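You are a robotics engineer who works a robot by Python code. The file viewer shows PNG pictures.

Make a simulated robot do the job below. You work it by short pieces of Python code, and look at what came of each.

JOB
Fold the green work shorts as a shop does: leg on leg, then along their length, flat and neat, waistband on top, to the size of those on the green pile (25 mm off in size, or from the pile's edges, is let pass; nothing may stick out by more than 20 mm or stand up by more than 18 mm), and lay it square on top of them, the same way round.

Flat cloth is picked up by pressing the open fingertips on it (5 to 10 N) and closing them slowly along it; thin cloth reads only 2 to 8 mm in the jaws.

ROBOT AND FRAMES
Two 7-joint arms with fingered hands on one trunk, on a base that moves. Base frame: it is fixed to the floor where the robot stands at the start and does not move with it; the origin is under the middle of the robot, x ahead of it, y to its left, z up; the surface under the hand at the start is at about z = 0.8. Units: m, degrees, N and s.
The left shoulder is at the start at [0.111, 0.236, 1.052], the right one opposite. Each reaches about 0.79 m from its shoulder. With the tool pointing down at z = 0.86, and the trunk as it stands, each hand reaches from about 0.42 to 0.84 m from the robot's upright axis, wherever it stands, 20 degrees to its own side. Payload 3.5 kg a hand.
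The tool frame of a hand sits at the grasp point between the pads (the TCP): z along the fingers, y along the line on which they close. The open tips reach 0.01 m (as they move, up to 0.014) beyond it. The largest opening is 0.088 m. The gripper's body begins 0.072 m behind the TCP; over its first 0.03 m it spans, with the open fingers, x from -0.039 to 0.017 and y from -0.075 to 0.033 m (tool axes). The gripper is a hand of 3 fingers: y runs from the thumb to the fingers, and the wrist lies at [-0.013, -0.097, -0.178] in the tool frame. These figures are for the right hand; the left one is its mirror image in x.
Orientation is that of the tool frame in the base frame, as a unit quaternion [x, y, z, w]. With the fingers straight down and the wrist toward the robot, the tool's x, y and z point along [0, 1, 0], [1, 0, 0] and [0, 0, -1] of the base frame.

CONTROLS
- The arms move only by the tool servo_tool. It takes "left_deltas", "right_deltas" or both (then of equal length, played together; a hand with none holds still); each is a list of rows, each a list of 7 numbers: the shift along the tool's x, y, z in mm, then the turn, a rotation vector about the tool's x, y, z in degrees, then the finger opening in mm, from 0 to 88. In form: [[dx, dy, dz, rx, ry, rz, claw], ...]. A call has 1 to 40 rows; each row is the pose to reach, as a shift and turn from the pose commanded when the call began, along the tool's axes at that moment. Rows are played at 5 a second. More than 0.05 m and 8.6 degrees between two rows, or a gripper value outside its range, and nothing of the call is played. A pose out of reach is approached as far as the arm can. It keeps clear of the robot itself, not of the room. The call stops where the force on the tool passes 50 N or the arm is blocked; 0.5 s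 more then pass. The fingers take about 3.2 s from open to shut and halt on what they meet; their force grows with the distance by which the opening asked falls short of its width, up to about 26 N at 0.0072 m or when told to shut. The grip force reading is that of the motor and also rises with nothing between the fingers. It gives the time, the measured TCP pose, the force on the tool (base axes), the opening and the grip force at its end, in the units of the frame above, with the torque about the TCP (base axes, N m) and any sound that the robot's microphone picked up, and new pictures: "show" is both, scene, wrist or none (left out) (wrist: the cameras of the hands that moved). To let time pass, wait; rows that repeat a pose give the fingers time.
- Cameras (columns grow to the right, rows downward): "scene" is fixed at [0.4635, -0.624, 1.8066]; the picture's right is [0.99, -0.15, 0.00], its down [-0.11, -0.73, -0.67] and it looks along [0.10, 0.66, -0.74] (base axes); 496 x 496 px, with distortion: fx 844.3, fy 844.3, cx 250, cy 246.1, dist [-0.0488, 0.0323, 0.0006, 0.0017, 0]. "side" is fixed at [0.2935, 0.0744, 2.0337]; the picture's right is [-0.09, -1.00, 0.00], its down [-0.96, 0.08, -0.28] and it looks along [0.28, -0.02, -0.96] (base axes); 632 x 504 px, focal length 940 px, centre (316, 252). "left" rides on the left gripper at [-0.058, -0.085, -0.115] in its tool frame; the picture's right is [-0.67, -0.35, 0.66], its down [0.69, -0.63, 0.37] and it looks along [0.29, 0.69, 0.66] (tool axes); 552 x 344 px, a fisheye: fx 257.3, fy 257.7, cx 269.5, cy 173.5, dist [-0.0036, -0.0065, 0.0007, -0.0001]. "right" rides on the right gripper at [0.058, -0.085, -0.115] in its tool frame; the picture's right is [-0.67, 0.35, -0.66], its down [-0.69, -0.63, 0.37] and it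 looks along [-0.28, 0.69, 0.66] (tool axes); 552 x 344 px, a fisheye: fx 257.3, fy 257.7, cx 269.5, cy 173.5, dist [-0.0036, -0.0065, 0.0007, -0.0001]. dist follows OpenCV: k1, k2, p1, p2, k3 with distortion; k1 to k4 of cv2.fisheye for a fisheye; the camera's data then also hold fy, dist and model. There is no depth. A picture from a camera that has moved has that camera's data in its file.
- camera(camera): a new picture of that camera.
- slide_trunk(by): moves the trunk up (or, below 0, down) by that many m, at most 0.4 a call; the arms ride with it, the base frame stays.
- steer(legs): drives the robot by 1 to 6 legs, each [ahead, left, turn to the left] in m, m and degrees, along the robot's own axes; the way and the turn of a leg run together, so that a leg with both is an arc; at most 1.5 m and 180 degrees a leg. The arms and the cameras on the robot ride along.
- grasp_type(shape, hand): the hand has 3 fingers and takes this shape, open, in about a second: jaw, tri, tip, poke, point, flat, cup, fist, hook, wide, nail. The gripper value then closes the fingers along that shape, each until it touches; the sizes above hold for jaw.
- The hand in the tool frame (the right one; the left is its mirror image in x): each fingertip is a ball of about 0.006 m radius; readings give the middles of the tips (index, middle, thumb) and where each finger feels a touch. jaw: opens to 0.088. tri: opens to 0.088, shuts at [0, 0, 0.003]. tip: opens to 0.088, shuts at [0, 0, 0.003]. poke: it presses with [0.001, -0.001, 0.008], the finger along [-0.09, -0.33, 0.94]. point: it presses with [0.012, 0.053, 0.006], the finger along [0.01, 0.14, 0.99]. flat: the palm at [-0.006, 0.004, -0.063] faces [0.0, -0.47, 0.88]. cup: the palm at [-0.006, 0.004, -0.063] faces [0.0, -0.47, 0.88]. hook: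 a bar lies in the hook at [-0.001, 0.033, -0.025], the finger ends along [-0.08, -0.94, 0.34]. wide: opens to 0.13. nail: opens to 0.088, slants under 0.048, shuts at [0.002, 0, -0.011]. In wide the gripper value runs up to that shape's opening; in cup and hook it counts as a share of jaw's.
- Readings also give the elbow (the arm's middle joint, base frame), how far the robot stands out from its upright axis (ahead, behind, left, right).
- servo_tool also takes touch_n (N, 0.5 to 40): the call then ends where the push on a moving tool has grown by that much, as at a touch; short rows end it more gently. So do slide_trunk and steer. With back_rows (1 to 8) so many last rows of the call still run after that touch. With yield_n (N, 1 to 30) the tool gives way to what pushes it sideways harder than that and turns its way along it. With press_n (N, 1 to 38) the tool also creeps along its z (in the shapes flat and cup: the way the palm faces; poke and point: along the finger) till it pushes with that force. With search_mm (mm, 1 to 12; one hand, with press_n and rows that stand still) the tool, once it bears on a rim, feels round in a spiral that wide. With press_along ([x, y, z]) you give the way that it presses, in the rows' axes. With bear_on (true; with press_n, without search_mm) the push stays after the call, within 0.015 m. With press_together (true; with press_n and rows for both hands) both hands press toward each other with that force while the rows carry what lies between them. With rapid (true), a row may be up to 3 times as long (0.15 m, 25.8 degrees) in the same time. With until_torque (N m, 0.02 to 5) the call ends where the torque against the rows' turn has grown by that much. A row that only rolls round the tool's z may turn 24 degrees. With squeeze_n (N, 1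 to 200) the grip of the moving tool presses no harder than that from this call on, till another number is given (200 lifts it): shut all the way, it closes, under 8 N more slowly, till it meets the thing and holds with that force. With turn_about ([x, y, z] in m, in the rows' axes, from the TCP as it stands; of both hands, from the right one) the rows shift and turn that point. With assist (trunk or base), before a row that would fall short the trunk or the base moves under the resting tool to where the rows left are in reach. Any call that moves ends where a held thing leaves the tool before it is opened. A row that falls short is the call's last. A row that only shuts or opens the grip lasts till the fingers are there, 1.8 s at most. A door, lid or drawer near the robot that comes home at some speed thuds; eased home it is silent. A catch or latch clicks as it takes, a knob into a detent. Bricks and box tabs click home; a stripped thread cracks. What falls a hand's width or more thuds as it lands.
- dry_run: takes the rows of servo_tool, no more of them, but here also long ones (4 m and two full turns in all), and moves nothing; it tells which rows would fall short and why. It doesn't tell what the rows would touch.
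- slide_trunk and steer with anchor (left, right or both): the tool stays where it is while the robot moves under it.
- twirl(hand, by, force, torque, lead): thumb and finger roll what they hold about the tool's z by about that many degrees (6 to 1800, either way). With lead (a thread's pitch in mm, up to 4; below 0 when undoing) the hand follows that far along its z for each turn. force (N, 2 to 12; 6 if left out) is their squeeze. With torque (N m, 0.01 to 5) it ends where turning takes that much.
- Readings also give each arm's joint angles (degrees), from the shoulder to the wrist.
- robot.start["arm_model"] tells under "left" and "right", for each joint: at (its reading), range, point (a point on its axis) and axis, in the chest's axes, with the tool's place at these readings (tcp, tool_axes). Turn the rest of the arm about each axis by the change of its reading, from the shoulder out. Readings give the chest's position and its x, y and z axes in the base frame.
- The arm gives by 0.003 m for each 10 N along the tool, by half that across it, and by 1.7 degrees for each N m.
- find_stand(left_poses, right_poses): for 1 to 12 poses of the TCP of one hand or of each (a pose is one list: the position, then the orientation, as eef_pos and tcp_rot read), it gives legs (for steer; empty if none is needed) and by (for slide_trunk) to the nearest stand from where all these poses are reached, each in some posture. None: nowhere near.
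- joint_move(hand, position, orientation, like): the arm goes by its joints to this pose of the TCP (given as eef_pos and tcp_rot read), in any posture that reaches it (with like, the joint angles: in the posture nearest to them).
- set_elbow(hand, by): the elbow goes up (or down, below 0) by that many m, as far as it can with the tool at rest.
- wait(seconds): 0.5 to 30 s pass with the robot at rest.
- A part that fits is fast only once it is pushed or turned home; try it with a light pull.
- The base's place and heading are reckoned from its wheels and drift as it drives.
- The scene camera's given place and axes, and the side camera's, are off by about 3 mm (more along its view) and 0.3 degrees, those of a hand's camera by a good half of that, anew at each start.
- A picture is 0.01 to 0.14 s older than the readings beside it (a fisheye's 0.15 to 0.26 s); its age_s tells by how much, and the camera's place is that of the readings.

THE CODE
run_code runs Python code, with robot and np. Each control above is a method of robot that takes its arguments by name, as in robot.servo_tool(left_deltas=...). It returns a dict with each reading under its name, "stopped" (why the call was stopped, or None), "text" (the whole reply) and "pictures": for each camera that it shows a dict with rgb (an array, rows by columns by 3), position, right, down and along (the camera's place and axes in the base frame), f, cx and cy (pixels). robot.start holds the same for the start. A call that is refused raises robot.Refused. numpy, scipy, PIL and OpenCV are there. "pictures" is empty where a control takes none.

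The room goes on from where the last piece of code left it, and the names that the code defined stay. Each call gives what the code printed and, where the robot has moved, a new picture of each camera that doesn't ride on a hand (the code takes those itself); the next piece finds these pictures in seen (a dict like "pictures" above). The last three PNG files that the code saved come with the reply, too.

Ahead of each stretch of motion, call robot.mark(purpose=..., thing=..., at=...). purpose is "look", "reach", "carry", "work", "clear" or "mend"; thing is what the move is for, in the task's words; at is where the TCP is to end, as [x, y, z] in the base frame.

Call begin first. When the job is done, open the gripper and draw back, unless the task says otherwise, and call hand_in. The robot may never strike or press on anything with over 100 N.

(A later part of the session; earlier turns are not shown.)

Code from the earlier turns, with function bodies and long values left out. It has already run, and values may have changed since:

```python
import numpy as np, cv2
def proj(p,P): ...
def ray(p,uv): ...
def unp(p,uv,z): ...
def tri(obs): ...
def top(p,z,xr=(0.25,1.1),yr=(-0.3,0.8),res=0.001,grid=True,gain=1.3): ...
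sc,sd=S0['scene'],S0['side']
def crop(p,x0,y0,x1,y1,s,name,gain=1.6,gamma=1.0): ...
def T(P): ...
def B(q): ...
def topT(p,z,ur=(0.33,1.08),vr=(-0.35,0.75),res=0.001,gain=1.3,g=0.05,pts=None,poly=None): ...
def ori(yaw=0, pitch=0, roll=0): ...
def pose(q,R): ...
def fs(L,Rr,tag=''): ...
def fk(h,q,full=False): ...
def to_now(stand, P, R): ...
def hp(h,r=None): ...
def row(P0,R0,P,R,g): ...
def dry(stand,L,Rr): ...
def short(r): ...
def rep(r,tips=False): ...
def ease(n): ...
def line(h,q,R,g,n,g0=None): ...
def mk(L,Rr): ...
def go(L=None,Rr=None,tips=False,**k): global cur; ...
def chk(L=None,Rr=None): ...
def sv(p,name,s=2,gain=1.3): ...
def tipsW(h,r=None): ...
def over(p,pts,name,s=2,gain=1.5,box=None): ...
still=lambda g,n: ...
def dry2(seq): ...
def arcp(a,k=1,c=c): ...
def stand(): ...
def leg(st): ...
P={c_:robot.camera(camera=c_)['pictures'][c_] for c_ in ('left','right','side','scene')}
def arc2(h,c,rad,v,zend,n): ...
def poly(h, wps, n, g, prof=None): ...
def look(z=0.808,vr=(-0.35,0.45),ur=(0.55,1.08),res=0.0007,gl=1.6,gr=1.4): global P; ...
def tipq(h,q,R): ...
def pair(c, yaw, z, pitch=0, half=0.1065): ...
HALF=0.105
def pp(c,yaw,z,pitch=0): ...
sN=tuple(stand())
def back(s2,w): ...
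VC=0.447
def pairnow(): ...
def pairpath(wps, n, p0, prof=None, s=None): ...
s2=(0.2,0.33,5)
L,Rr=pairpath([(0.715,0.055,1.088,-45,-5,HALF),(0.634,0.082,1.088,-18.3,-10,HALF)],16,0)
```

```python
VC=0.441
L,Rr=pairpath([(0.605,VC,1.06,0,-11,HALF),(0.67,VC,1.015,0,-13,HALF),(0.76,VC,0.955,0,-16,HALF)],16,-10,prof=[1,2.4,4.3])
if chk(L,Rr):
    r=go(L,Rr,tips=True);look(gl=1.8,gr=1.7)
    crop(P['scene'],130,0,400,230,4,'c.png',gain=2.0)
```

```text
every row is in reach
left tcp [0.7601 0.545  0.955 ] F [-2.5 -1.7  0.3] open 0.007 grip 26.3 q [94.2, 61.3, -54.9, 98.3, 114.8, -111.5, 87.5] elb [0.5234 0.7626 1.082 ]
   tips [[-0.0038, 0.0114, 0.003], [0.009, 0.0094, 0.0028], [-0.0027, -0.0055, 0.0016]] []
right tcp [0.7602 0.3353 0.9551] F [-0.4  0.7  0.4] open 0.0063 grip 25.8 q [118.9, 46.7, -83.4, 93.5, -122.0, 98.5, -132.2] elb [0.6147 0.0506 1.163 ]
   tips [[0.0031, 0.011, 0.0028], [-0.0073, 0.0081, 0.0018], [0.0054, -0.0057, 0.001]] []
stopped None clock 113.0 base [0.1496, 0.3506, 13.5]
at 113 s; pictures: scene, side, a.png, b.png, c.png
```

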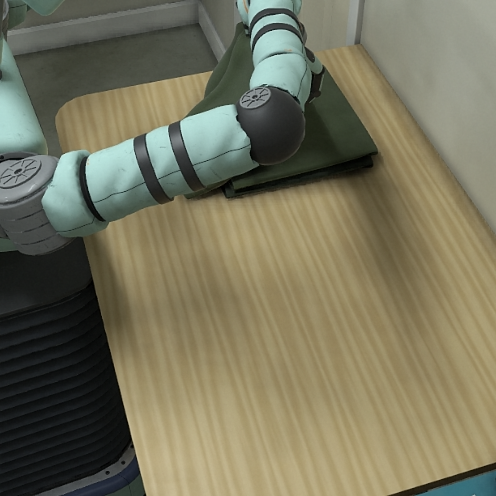

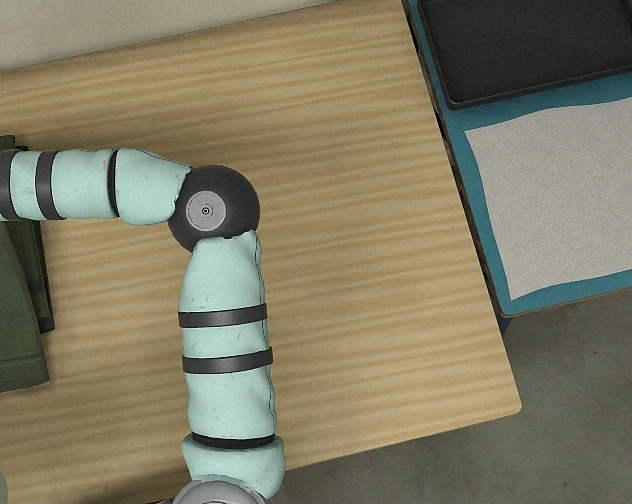

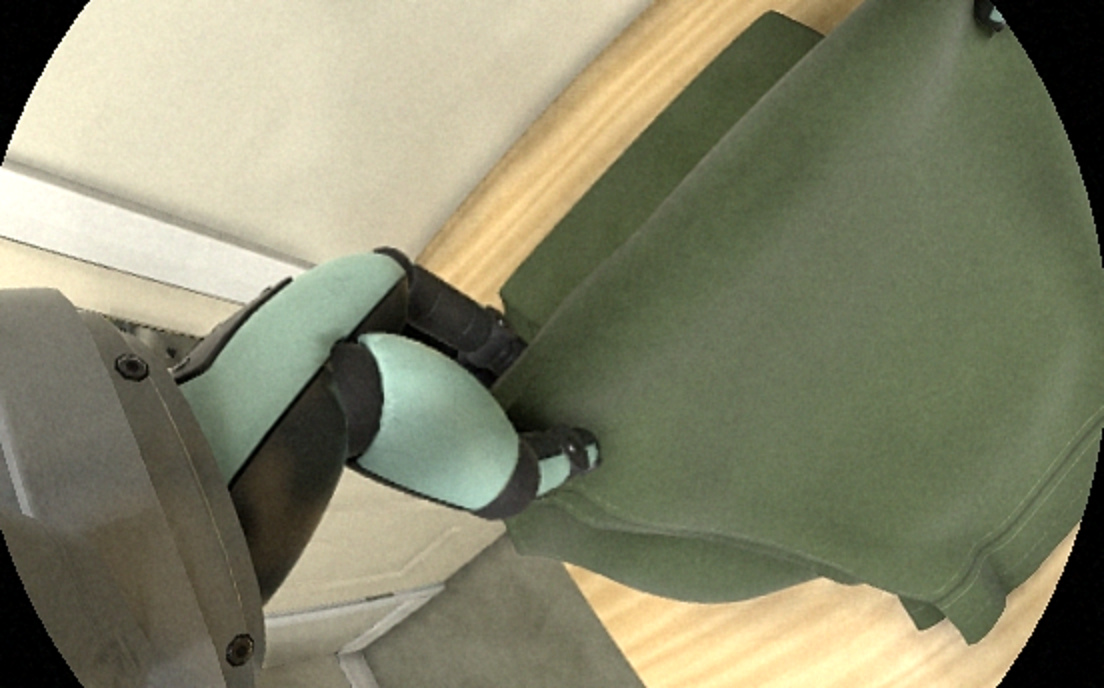

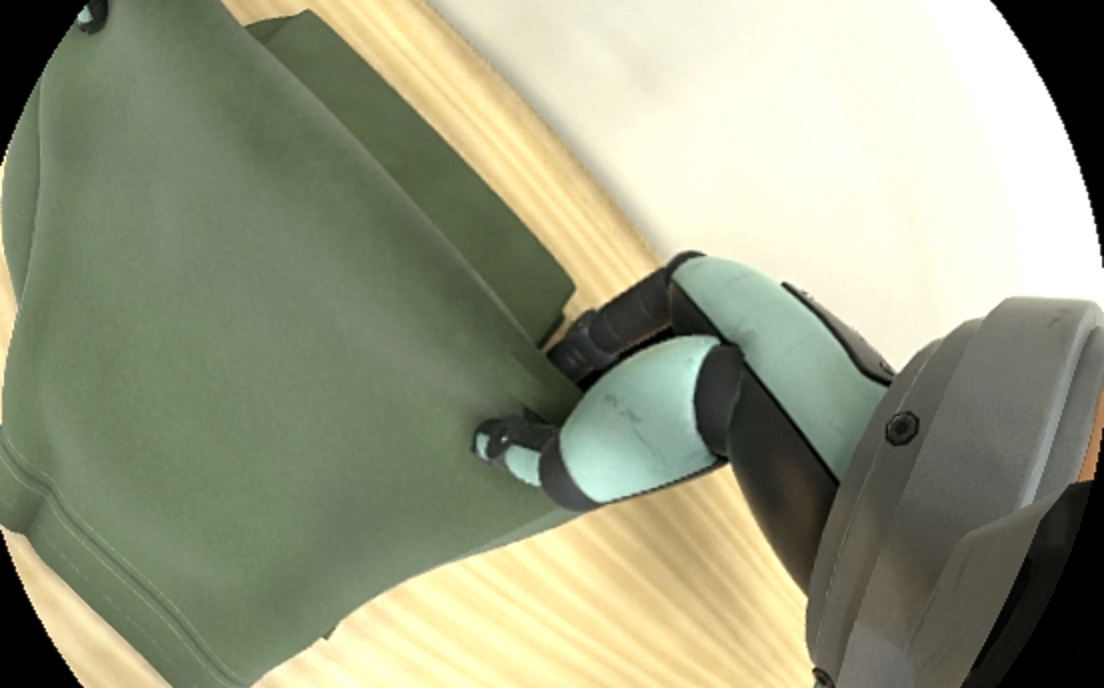

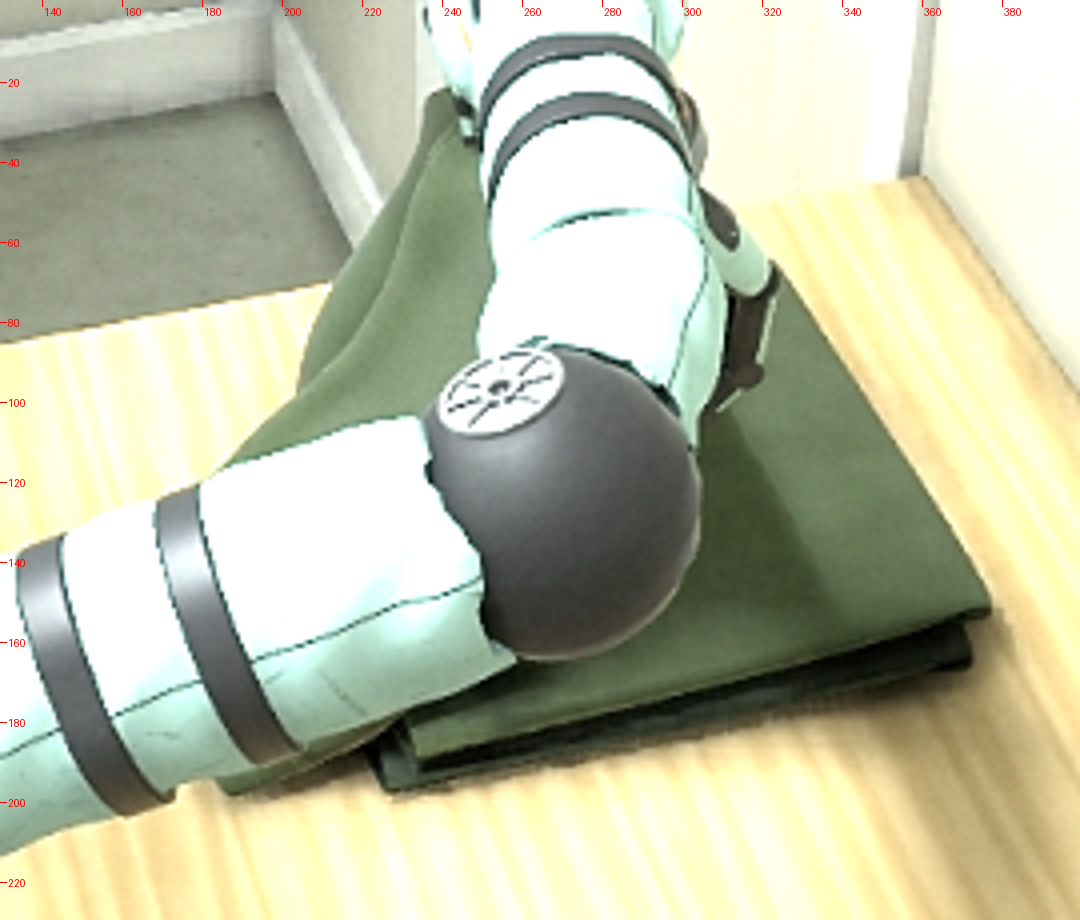

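```python
pts=B(np.array([(0.67,0.605,0.805),(0.70,0.60,0.83),(0.73,0.59,0.88),(0.76,0.575,0.95),(0.642,0.485,0.83),(0.642,0.303,0.83),(0.72,0.60,0.82)]))
print(proj(P['left'],pts),proj(P['scene'],pts))
over(P['left'],pts,'a.png',4,2.2,(230,150,552,344))
topT(P['left'],0.81,ur=(0.5,0.95),vr=(0.22,0.72),res=0.0005,gain=1.8).save('b.png')
topT(P['side'],0.815,ur=(0.5,0.95),vr=(0.22,0.72),res=0.0005,gain=1.8).save('c.png')
```

```text
[[354.5587 315.5367]
 [336.634  298.7594]
 [308.6556 280.239 ]
 [256.2845 249.284 ]
 [459.6443 272.5925]
 [563.385  140.3414]
 [329.1779 282.1568]] [[201.3666  87.583 ]
 [216.6051  75.6854]
 [232.7034  54.0239]
 [250.3987  23.3893]
 [203.1563 117.8383]
 [231.6956 183.8101]
 [226.7106  78.045 ]]
at 113 s; pictures: a.png, b.png, c.png
```

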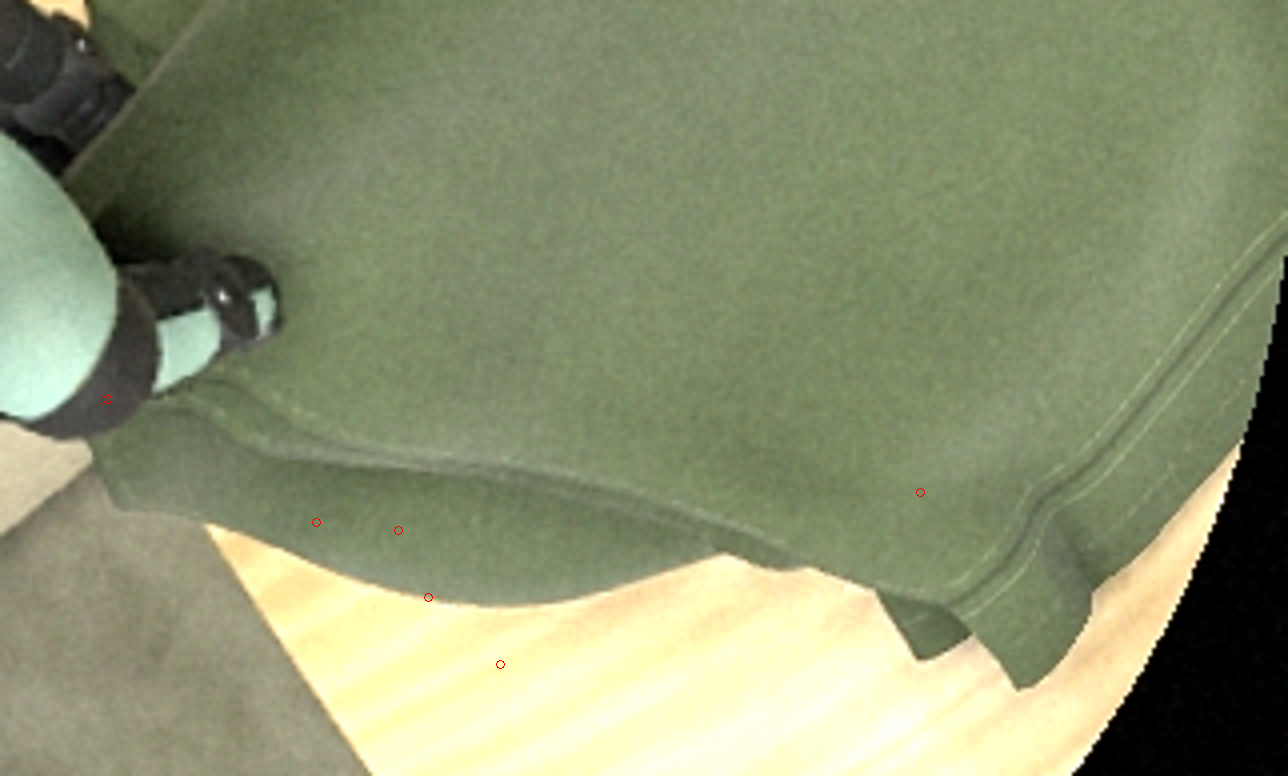

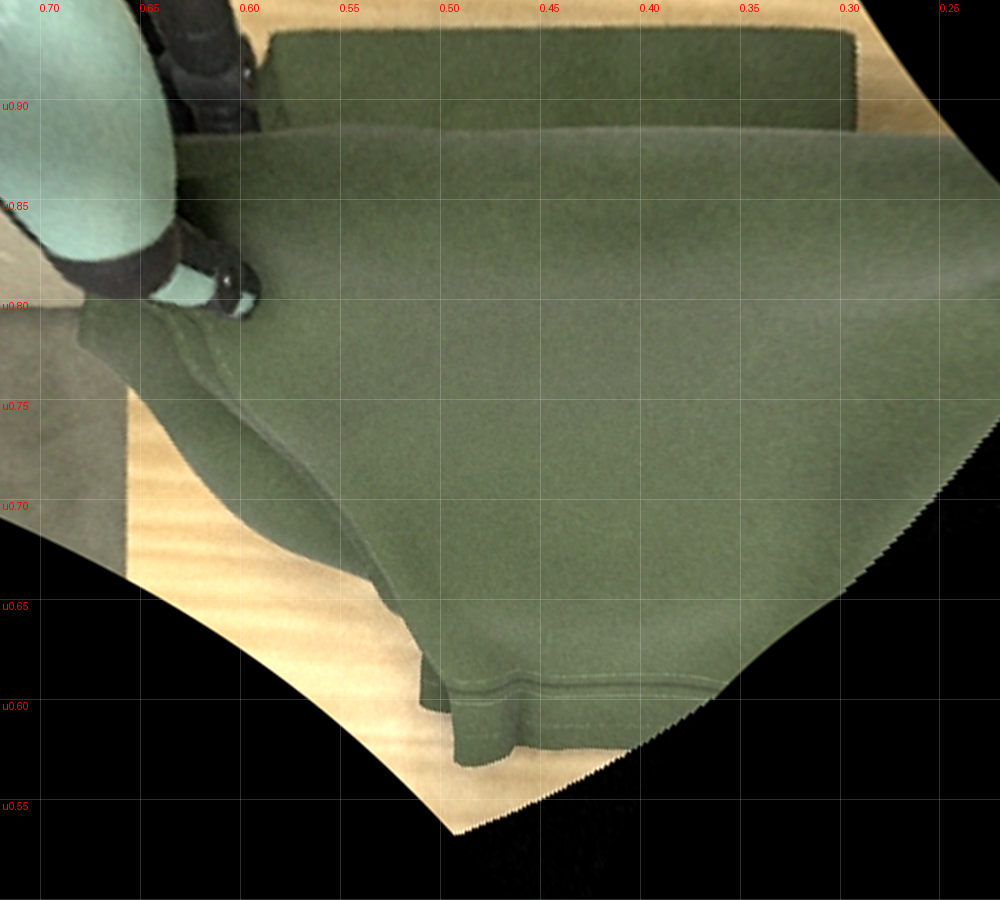

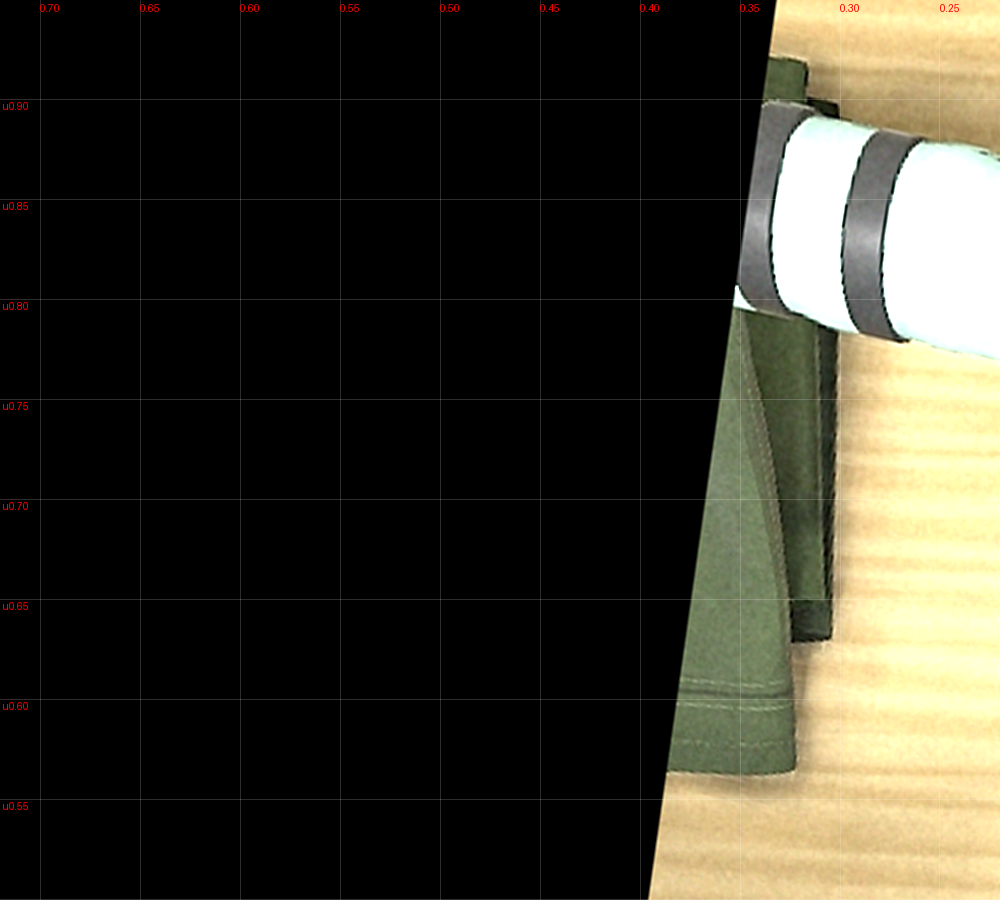

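```python
crop(P['scene'],170,10,270,130,10,'a.png',gain=2.4)
crop(P['right'],0,0,120,300,4,'b.png',gain=1.9)
cl=[(259,276),(282,280),(310,292),(337,299),(355,301),(375,299),(395,293),(411,288)]
cs=np.array([(236.5,22),(235,33),(228,50),(220,62),(212,72),(207,82),(205,90),(204.5,97)],float)
from scipy.interpolate import interp1d
dense=interp1d(np.arange(len(cs)),cs,axis=0)(np.linspace(0,len(cs)-1,100))
for a in cl:
    res=[tri([(P['left'],a),(P['scene'],b)]) for b in dense];i=int(np.argmin([e[1][0] for e in res]));print(a,dense[i],T(res[i][0]),res[i][1])
print(T(P['left']['position']))
```

```text
(259, 276) [236.5  22. ] [0.7403 0.5835 0.9521] [0.0038, 0.0038]
(282, 280) [236.5  22. ] [0.73   0.5609 0.9675] [0.0003, 0.0003]
(310, 292) [227.596   50.6061] [0.7203 0.5907 0.8893] [0.0002, 0.0002]
(337, 299) [219.1111  63.1111] [0.7011 0.5823 0.8709] [0.0, 0.0]
(355, 301) [215.7172  67.3535] [0.6906 0.569  0.8728] [0.0002, 0.0002]
(375, 299) [214.0202  69.4747] [0.6828 0.551  0.8821] [0.0001, 0.0001]
(395, 293) [215.1515  68.0606] [0.6798 0.5311 0.8996] [0.0, 0.0]
(411, 288) [215.7172  67.3535] [0.6774 0.5179 0.9107] [0.0001, 0.0001]
[0.71   0.4885 1.0894]
at 113 s; pictures: a.png, b.png
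```

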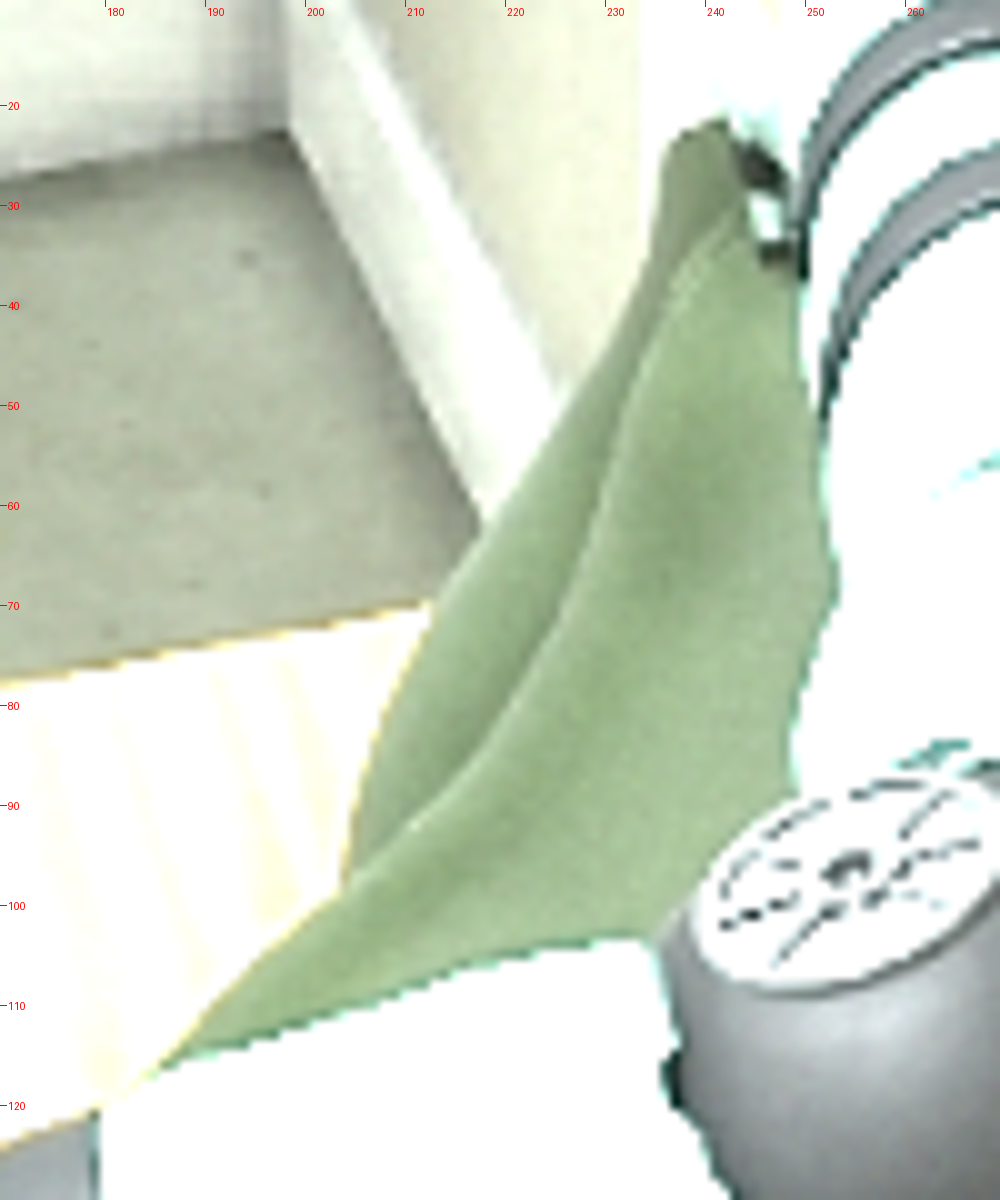

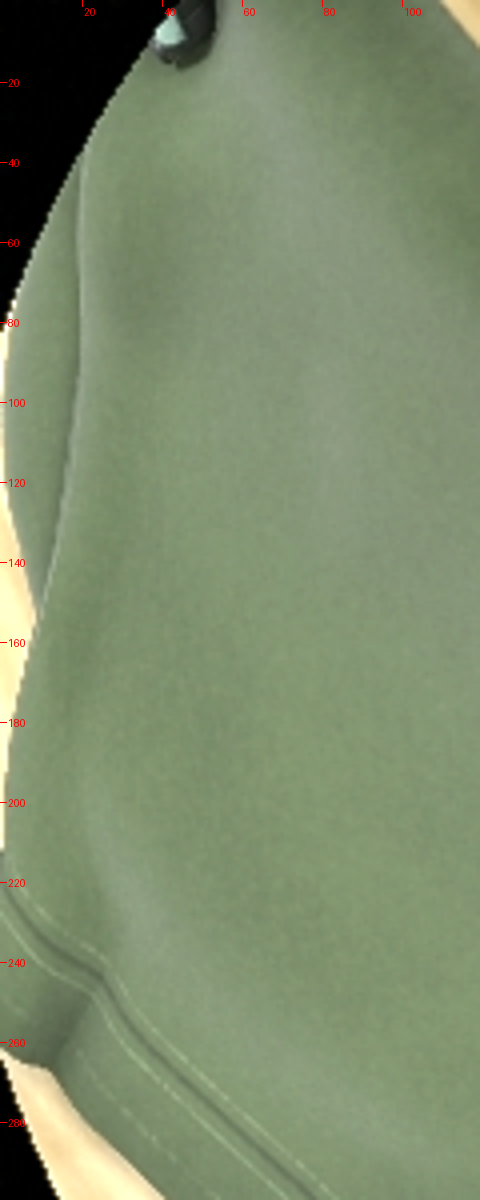

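```python
L,Rr=pairpath([(0.835,VC,0.952,3,-16,HALF+0.001)],9,-16)
if chk(L,Rr):
    r=go(L,Rr,tips=True);look(gl=1.8,gr=1.7)
    topT(P['left'],0.83,ur=(0.5,0.98),vr=(0.22,0.72),res=0.0005,gain=1.8).save('b.png')
    crop(P['scene'],170,0,400,210,5,'c.png',gain=2.2)
```

```text
every row is in reach
left tcp [0.8294 0.5475 0.9519] F [-2.1 -0.7  0.2] open 0.007 grip 25.2 q [97.0, 51.3, -55.5, 77.3, 109.4, -110.4, 78.5] elb [0.5552 0.7193 1.077 ]
   tips [[-0.0038, 0.0114, 0.003], [0.009, 0.0094, 0.0028], [-0.0027, -0.0055, 0.0016]] []
right tcp [0.8406 0.3358 0.9521] F [-0.2  0.9 -0.4] open 0.0063 grip 25.8 q [117.4, 39.5, -85.0, 70.5, -118.6, 93.4, -148.4] elb [0.6241 0.0856 1.147 ]
   tips [[0.0031, 0.011, 0.0028], [-0.0082, 0.0071, 0.002], [0.0054, -0.0057, 0.001]] []
stopped None clock 115.3 base [0.1496, 0.3506, 13.5]
at 116 s; pictures: scene, side, a.png, b.png, c.png
```

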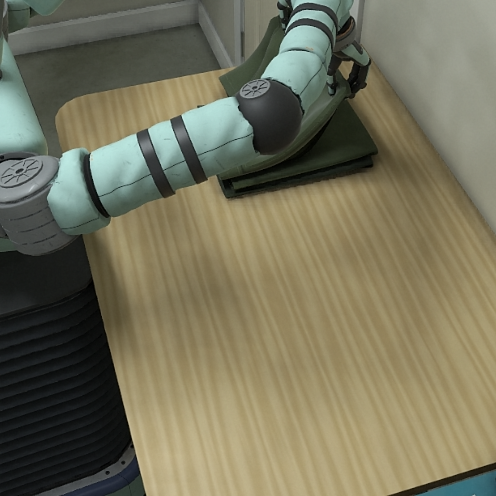

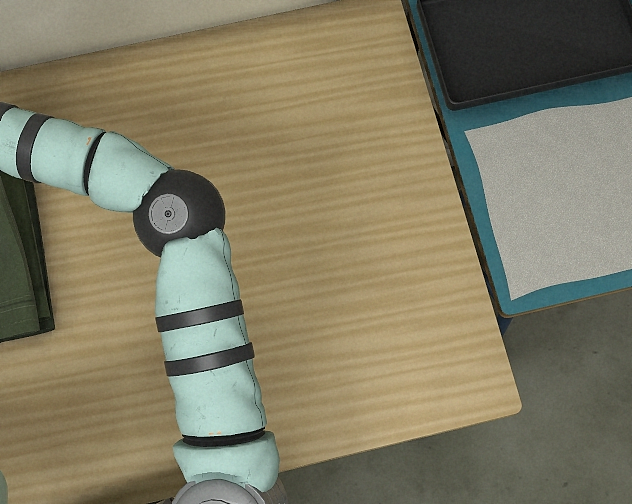

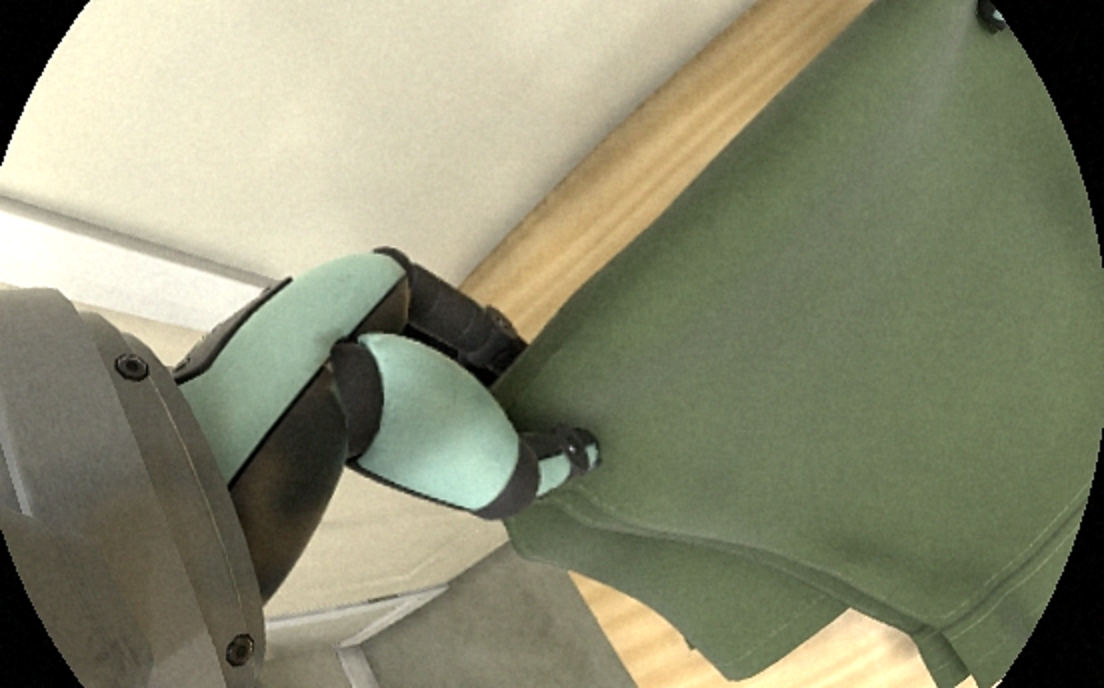

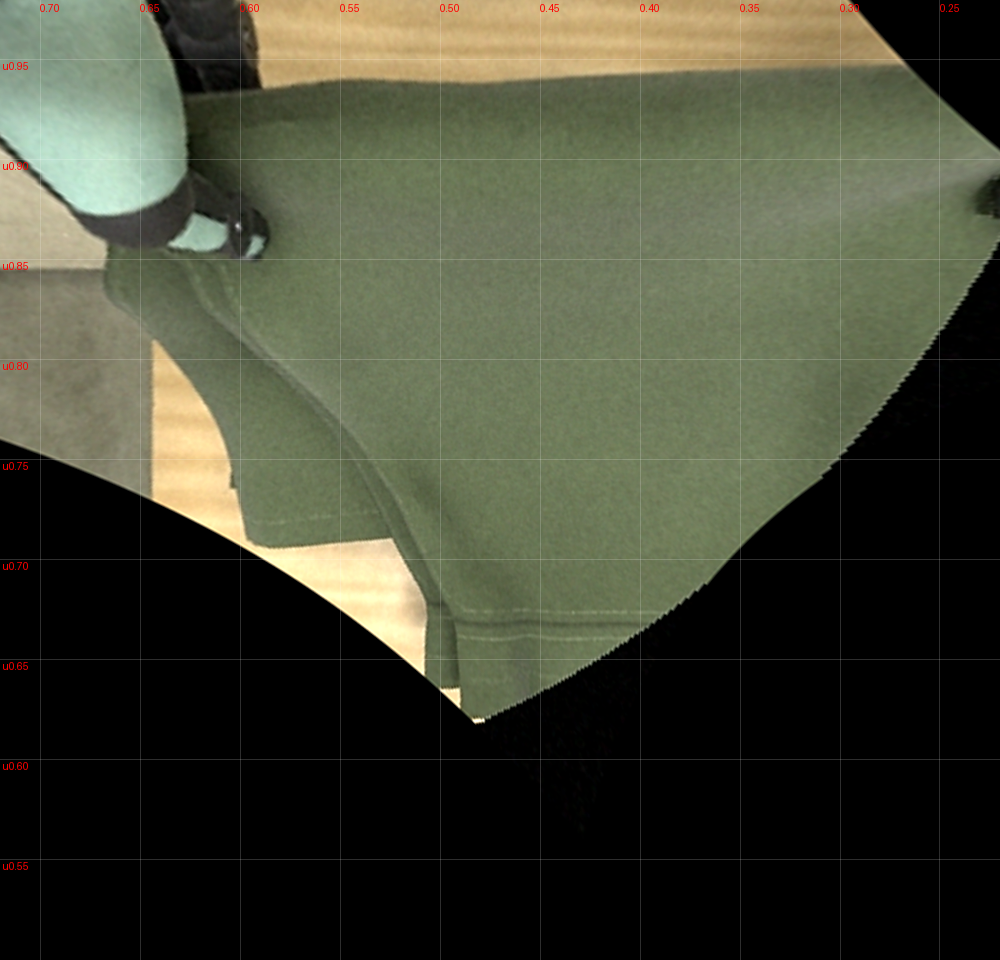

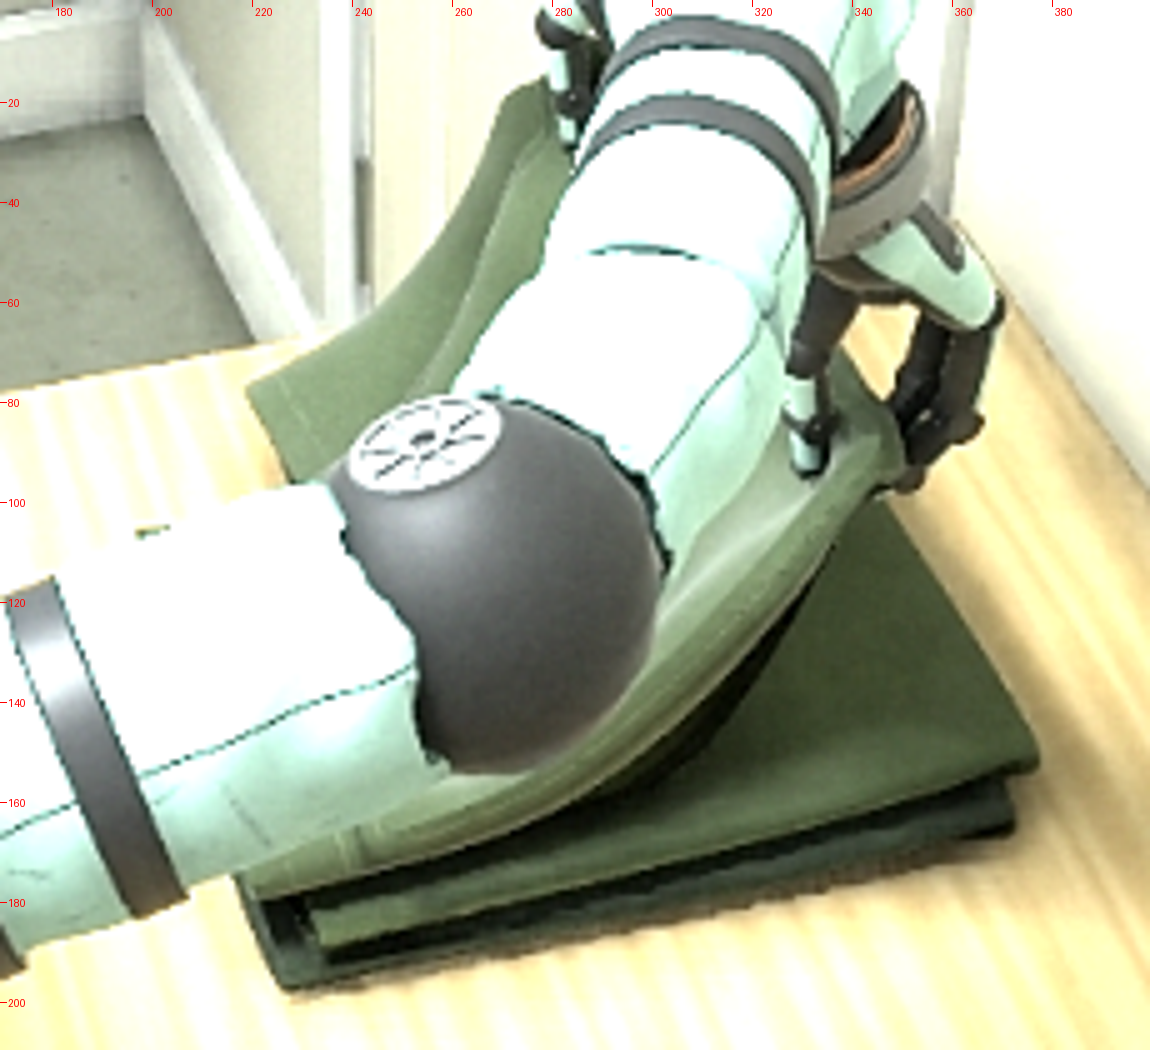

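```python
print('wb centre',T(unp(P['side'],(39,333),0.845)),'pile',T(unp(sd,(49,316),0.83)),[T(x) if i==0 else x for i,x in enumerate(tri([(P['side'],(39,333)),(P['scene'],(219,177))]))])
L,Rr=pairpath([(0.846,0.438,0.940,3,-17,HALF+0.001),(0.862,0.437,0.905,3,-18,HALF+0.001),(0.874,0.438,0.868,2,-18,HALF+0.001)],12,-16,prof=[0.6,1.6,2.6])
if chk(L,Rr):
    r=go(L,Rr,tips=True);look(gl=1.8,gr=1.7)
    topT(P['left'],0.84,ur=(0.55,0.98),vr=(0.22,0.72),res=0.0005,gain=1.8).save('a.png')
    topT(P['side'],0.84,ur=(0.55,0.98),vr=(0.22,0.45),res=0.0005,gain=1.8).save('b.png')
    crop(P['scene'],170,0,400,210,5,'c.png',gain=2.2)
```

```text
wb centre [[0.6217 0.318  0.845 ]] pile [[0.6451 0.3055 0.83  ]] [array([0.6248, 0.3206, 0.8346]), [0.0003, 0.0003]]
every row is in reach
left tcp [0.8704 0.5439 0.8674] F [-0.5 -0.2  1.1] open 0.007 grip 25.9 q [91.6, 41.5, -55.7, 61.8, 98.4, -99.4, 65.0] elb [0.5719 0.6833 1.033 ]
   tips [[-0.0038, 0.0114, 0.003], [0.009, 0.0094, 0.0028], [-0.0027, -0.0055, 0.0016]] []
right tcp [0.8779 0.3315 0.8678] F [0.5 1.9 0. ] open 0.0063 grip 26.6 q [108.3, 31.7, -84.7, 55.9, -119.4, 86.8, -153.4] elb [0.6353 0.1122 1.09  ]
   tips [[0.0031, 0.011, 0.0028], [-0.0082, 0.0071, 0.002], [0.0054, -0.0057, 0.001]] []
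stopped None clock 119.1 base [0.1496, 0.3506, 13.5]
at 119 s; pictures: scene, side, a.png, b.png, c.png
```

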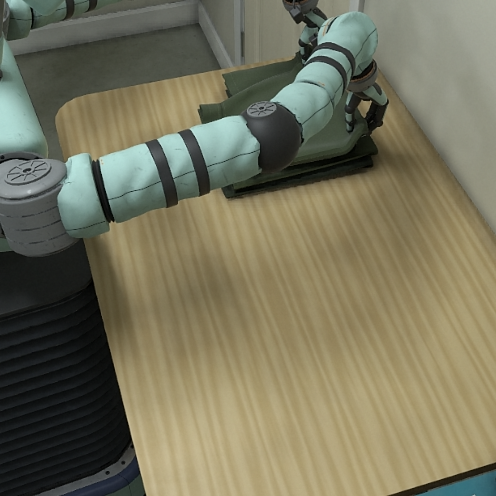

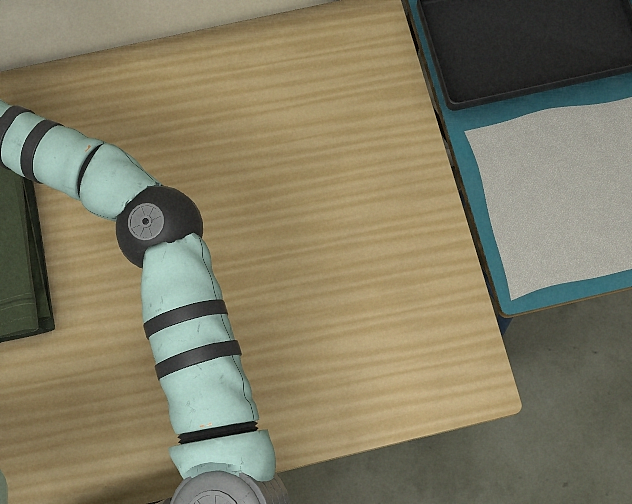

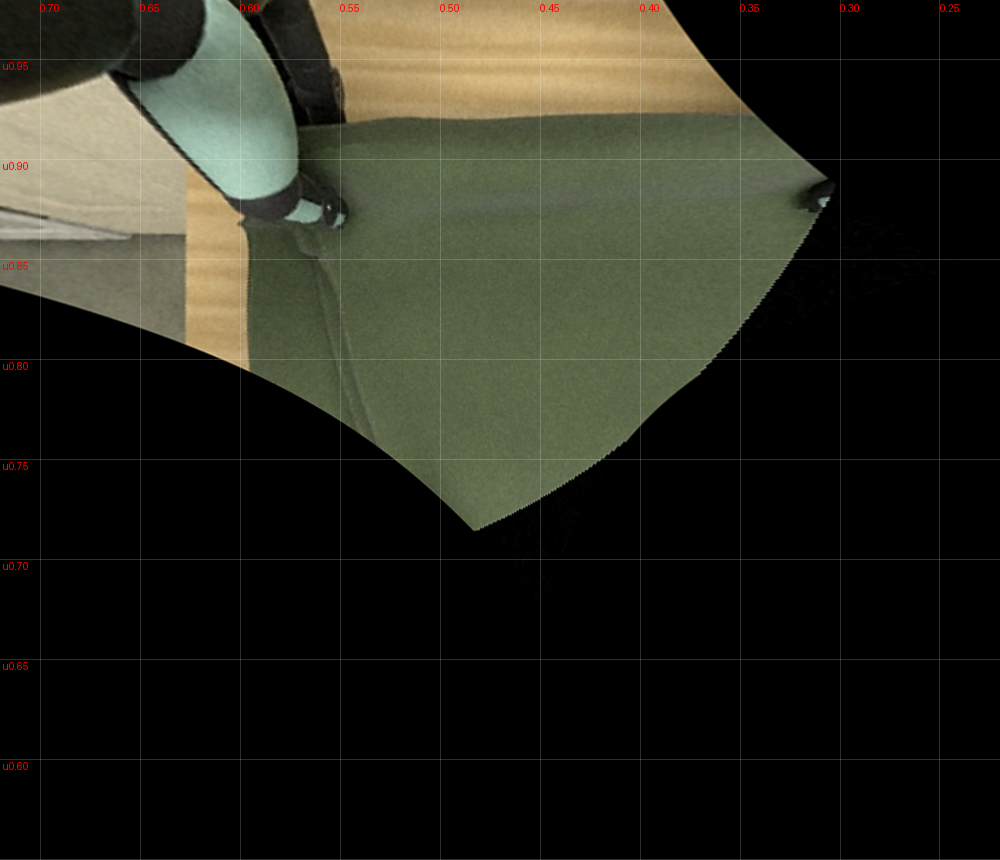

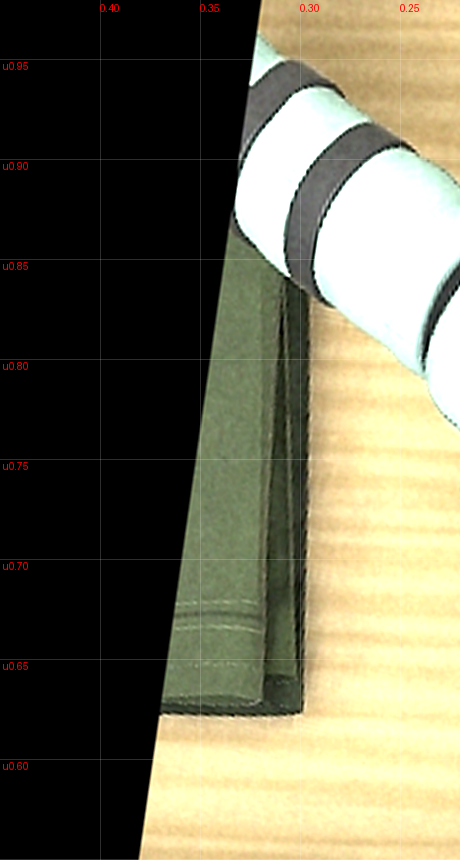

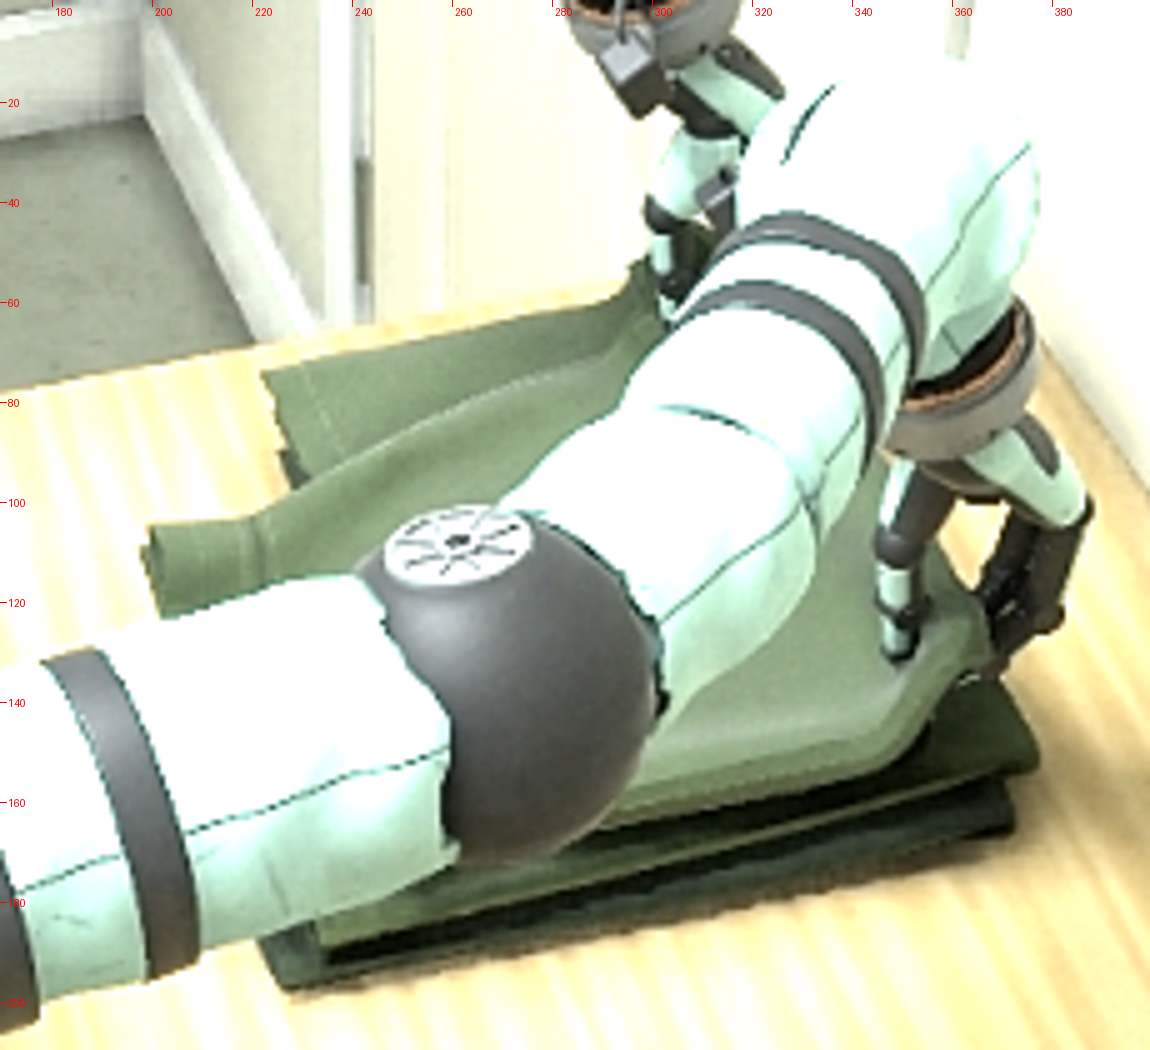

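```python
L,Rr=pairpath([(0.8885,0.435,0.864,2.5,-18,HALF+0.001)],5,-18)
if chk(L,Rr):
    r=go(L,Rr,tips=True);look(gl=1.8,gr=1.7)
    topT(P['right'],0.84,ur=(0.55,0.98),vr=(0.22,0.72),res=0.0005,gain=1.5).save('a.png')
    topT(P['side'],0.84,ur=(0.55,0.98),vr=(0.22,0.45),res=0.0005,gain=1.8).save('b.png')
    crop(P['scene'],170,0,400,210,5,'c.png',gain=2.2)
```

```text
every row is in reach
left tcp [0.8836 0.5412 0.8644] F [-1.9  1.   0.9] open 0.007 grip 25.3 q [92.9, 38.3, -55.8, 55.4, 96.8, -98.2, 61.9] elb [0.5794 0.666  1.034 ]
   tips [[-0.0038, 0.0114, 0.003], [0.009, 0.0094, 0.0028], [-0.0027, -0.0055, 0.0016]] []
right tcp [0.8924 0.3293 0.864 ] F [-1.9  0.9 -0.9] open 0.0063 grip 26.0 q [107.8, 29.4, -84.4, 49.9, -118.4, 85.5, -157.0] elb [0.635  0.1234 1.084 ]
   tips [[0.0031, 0.011, 0.0028], [-0.0082, 0.0081, 0.0025], [0.0054, -0.0057, 0.001]] []
stopped None clock 120.7 base [0.1496, 0.3506, 13.5]
at 121 s; pictures: scene, side, a.png, b.png, c.png
```

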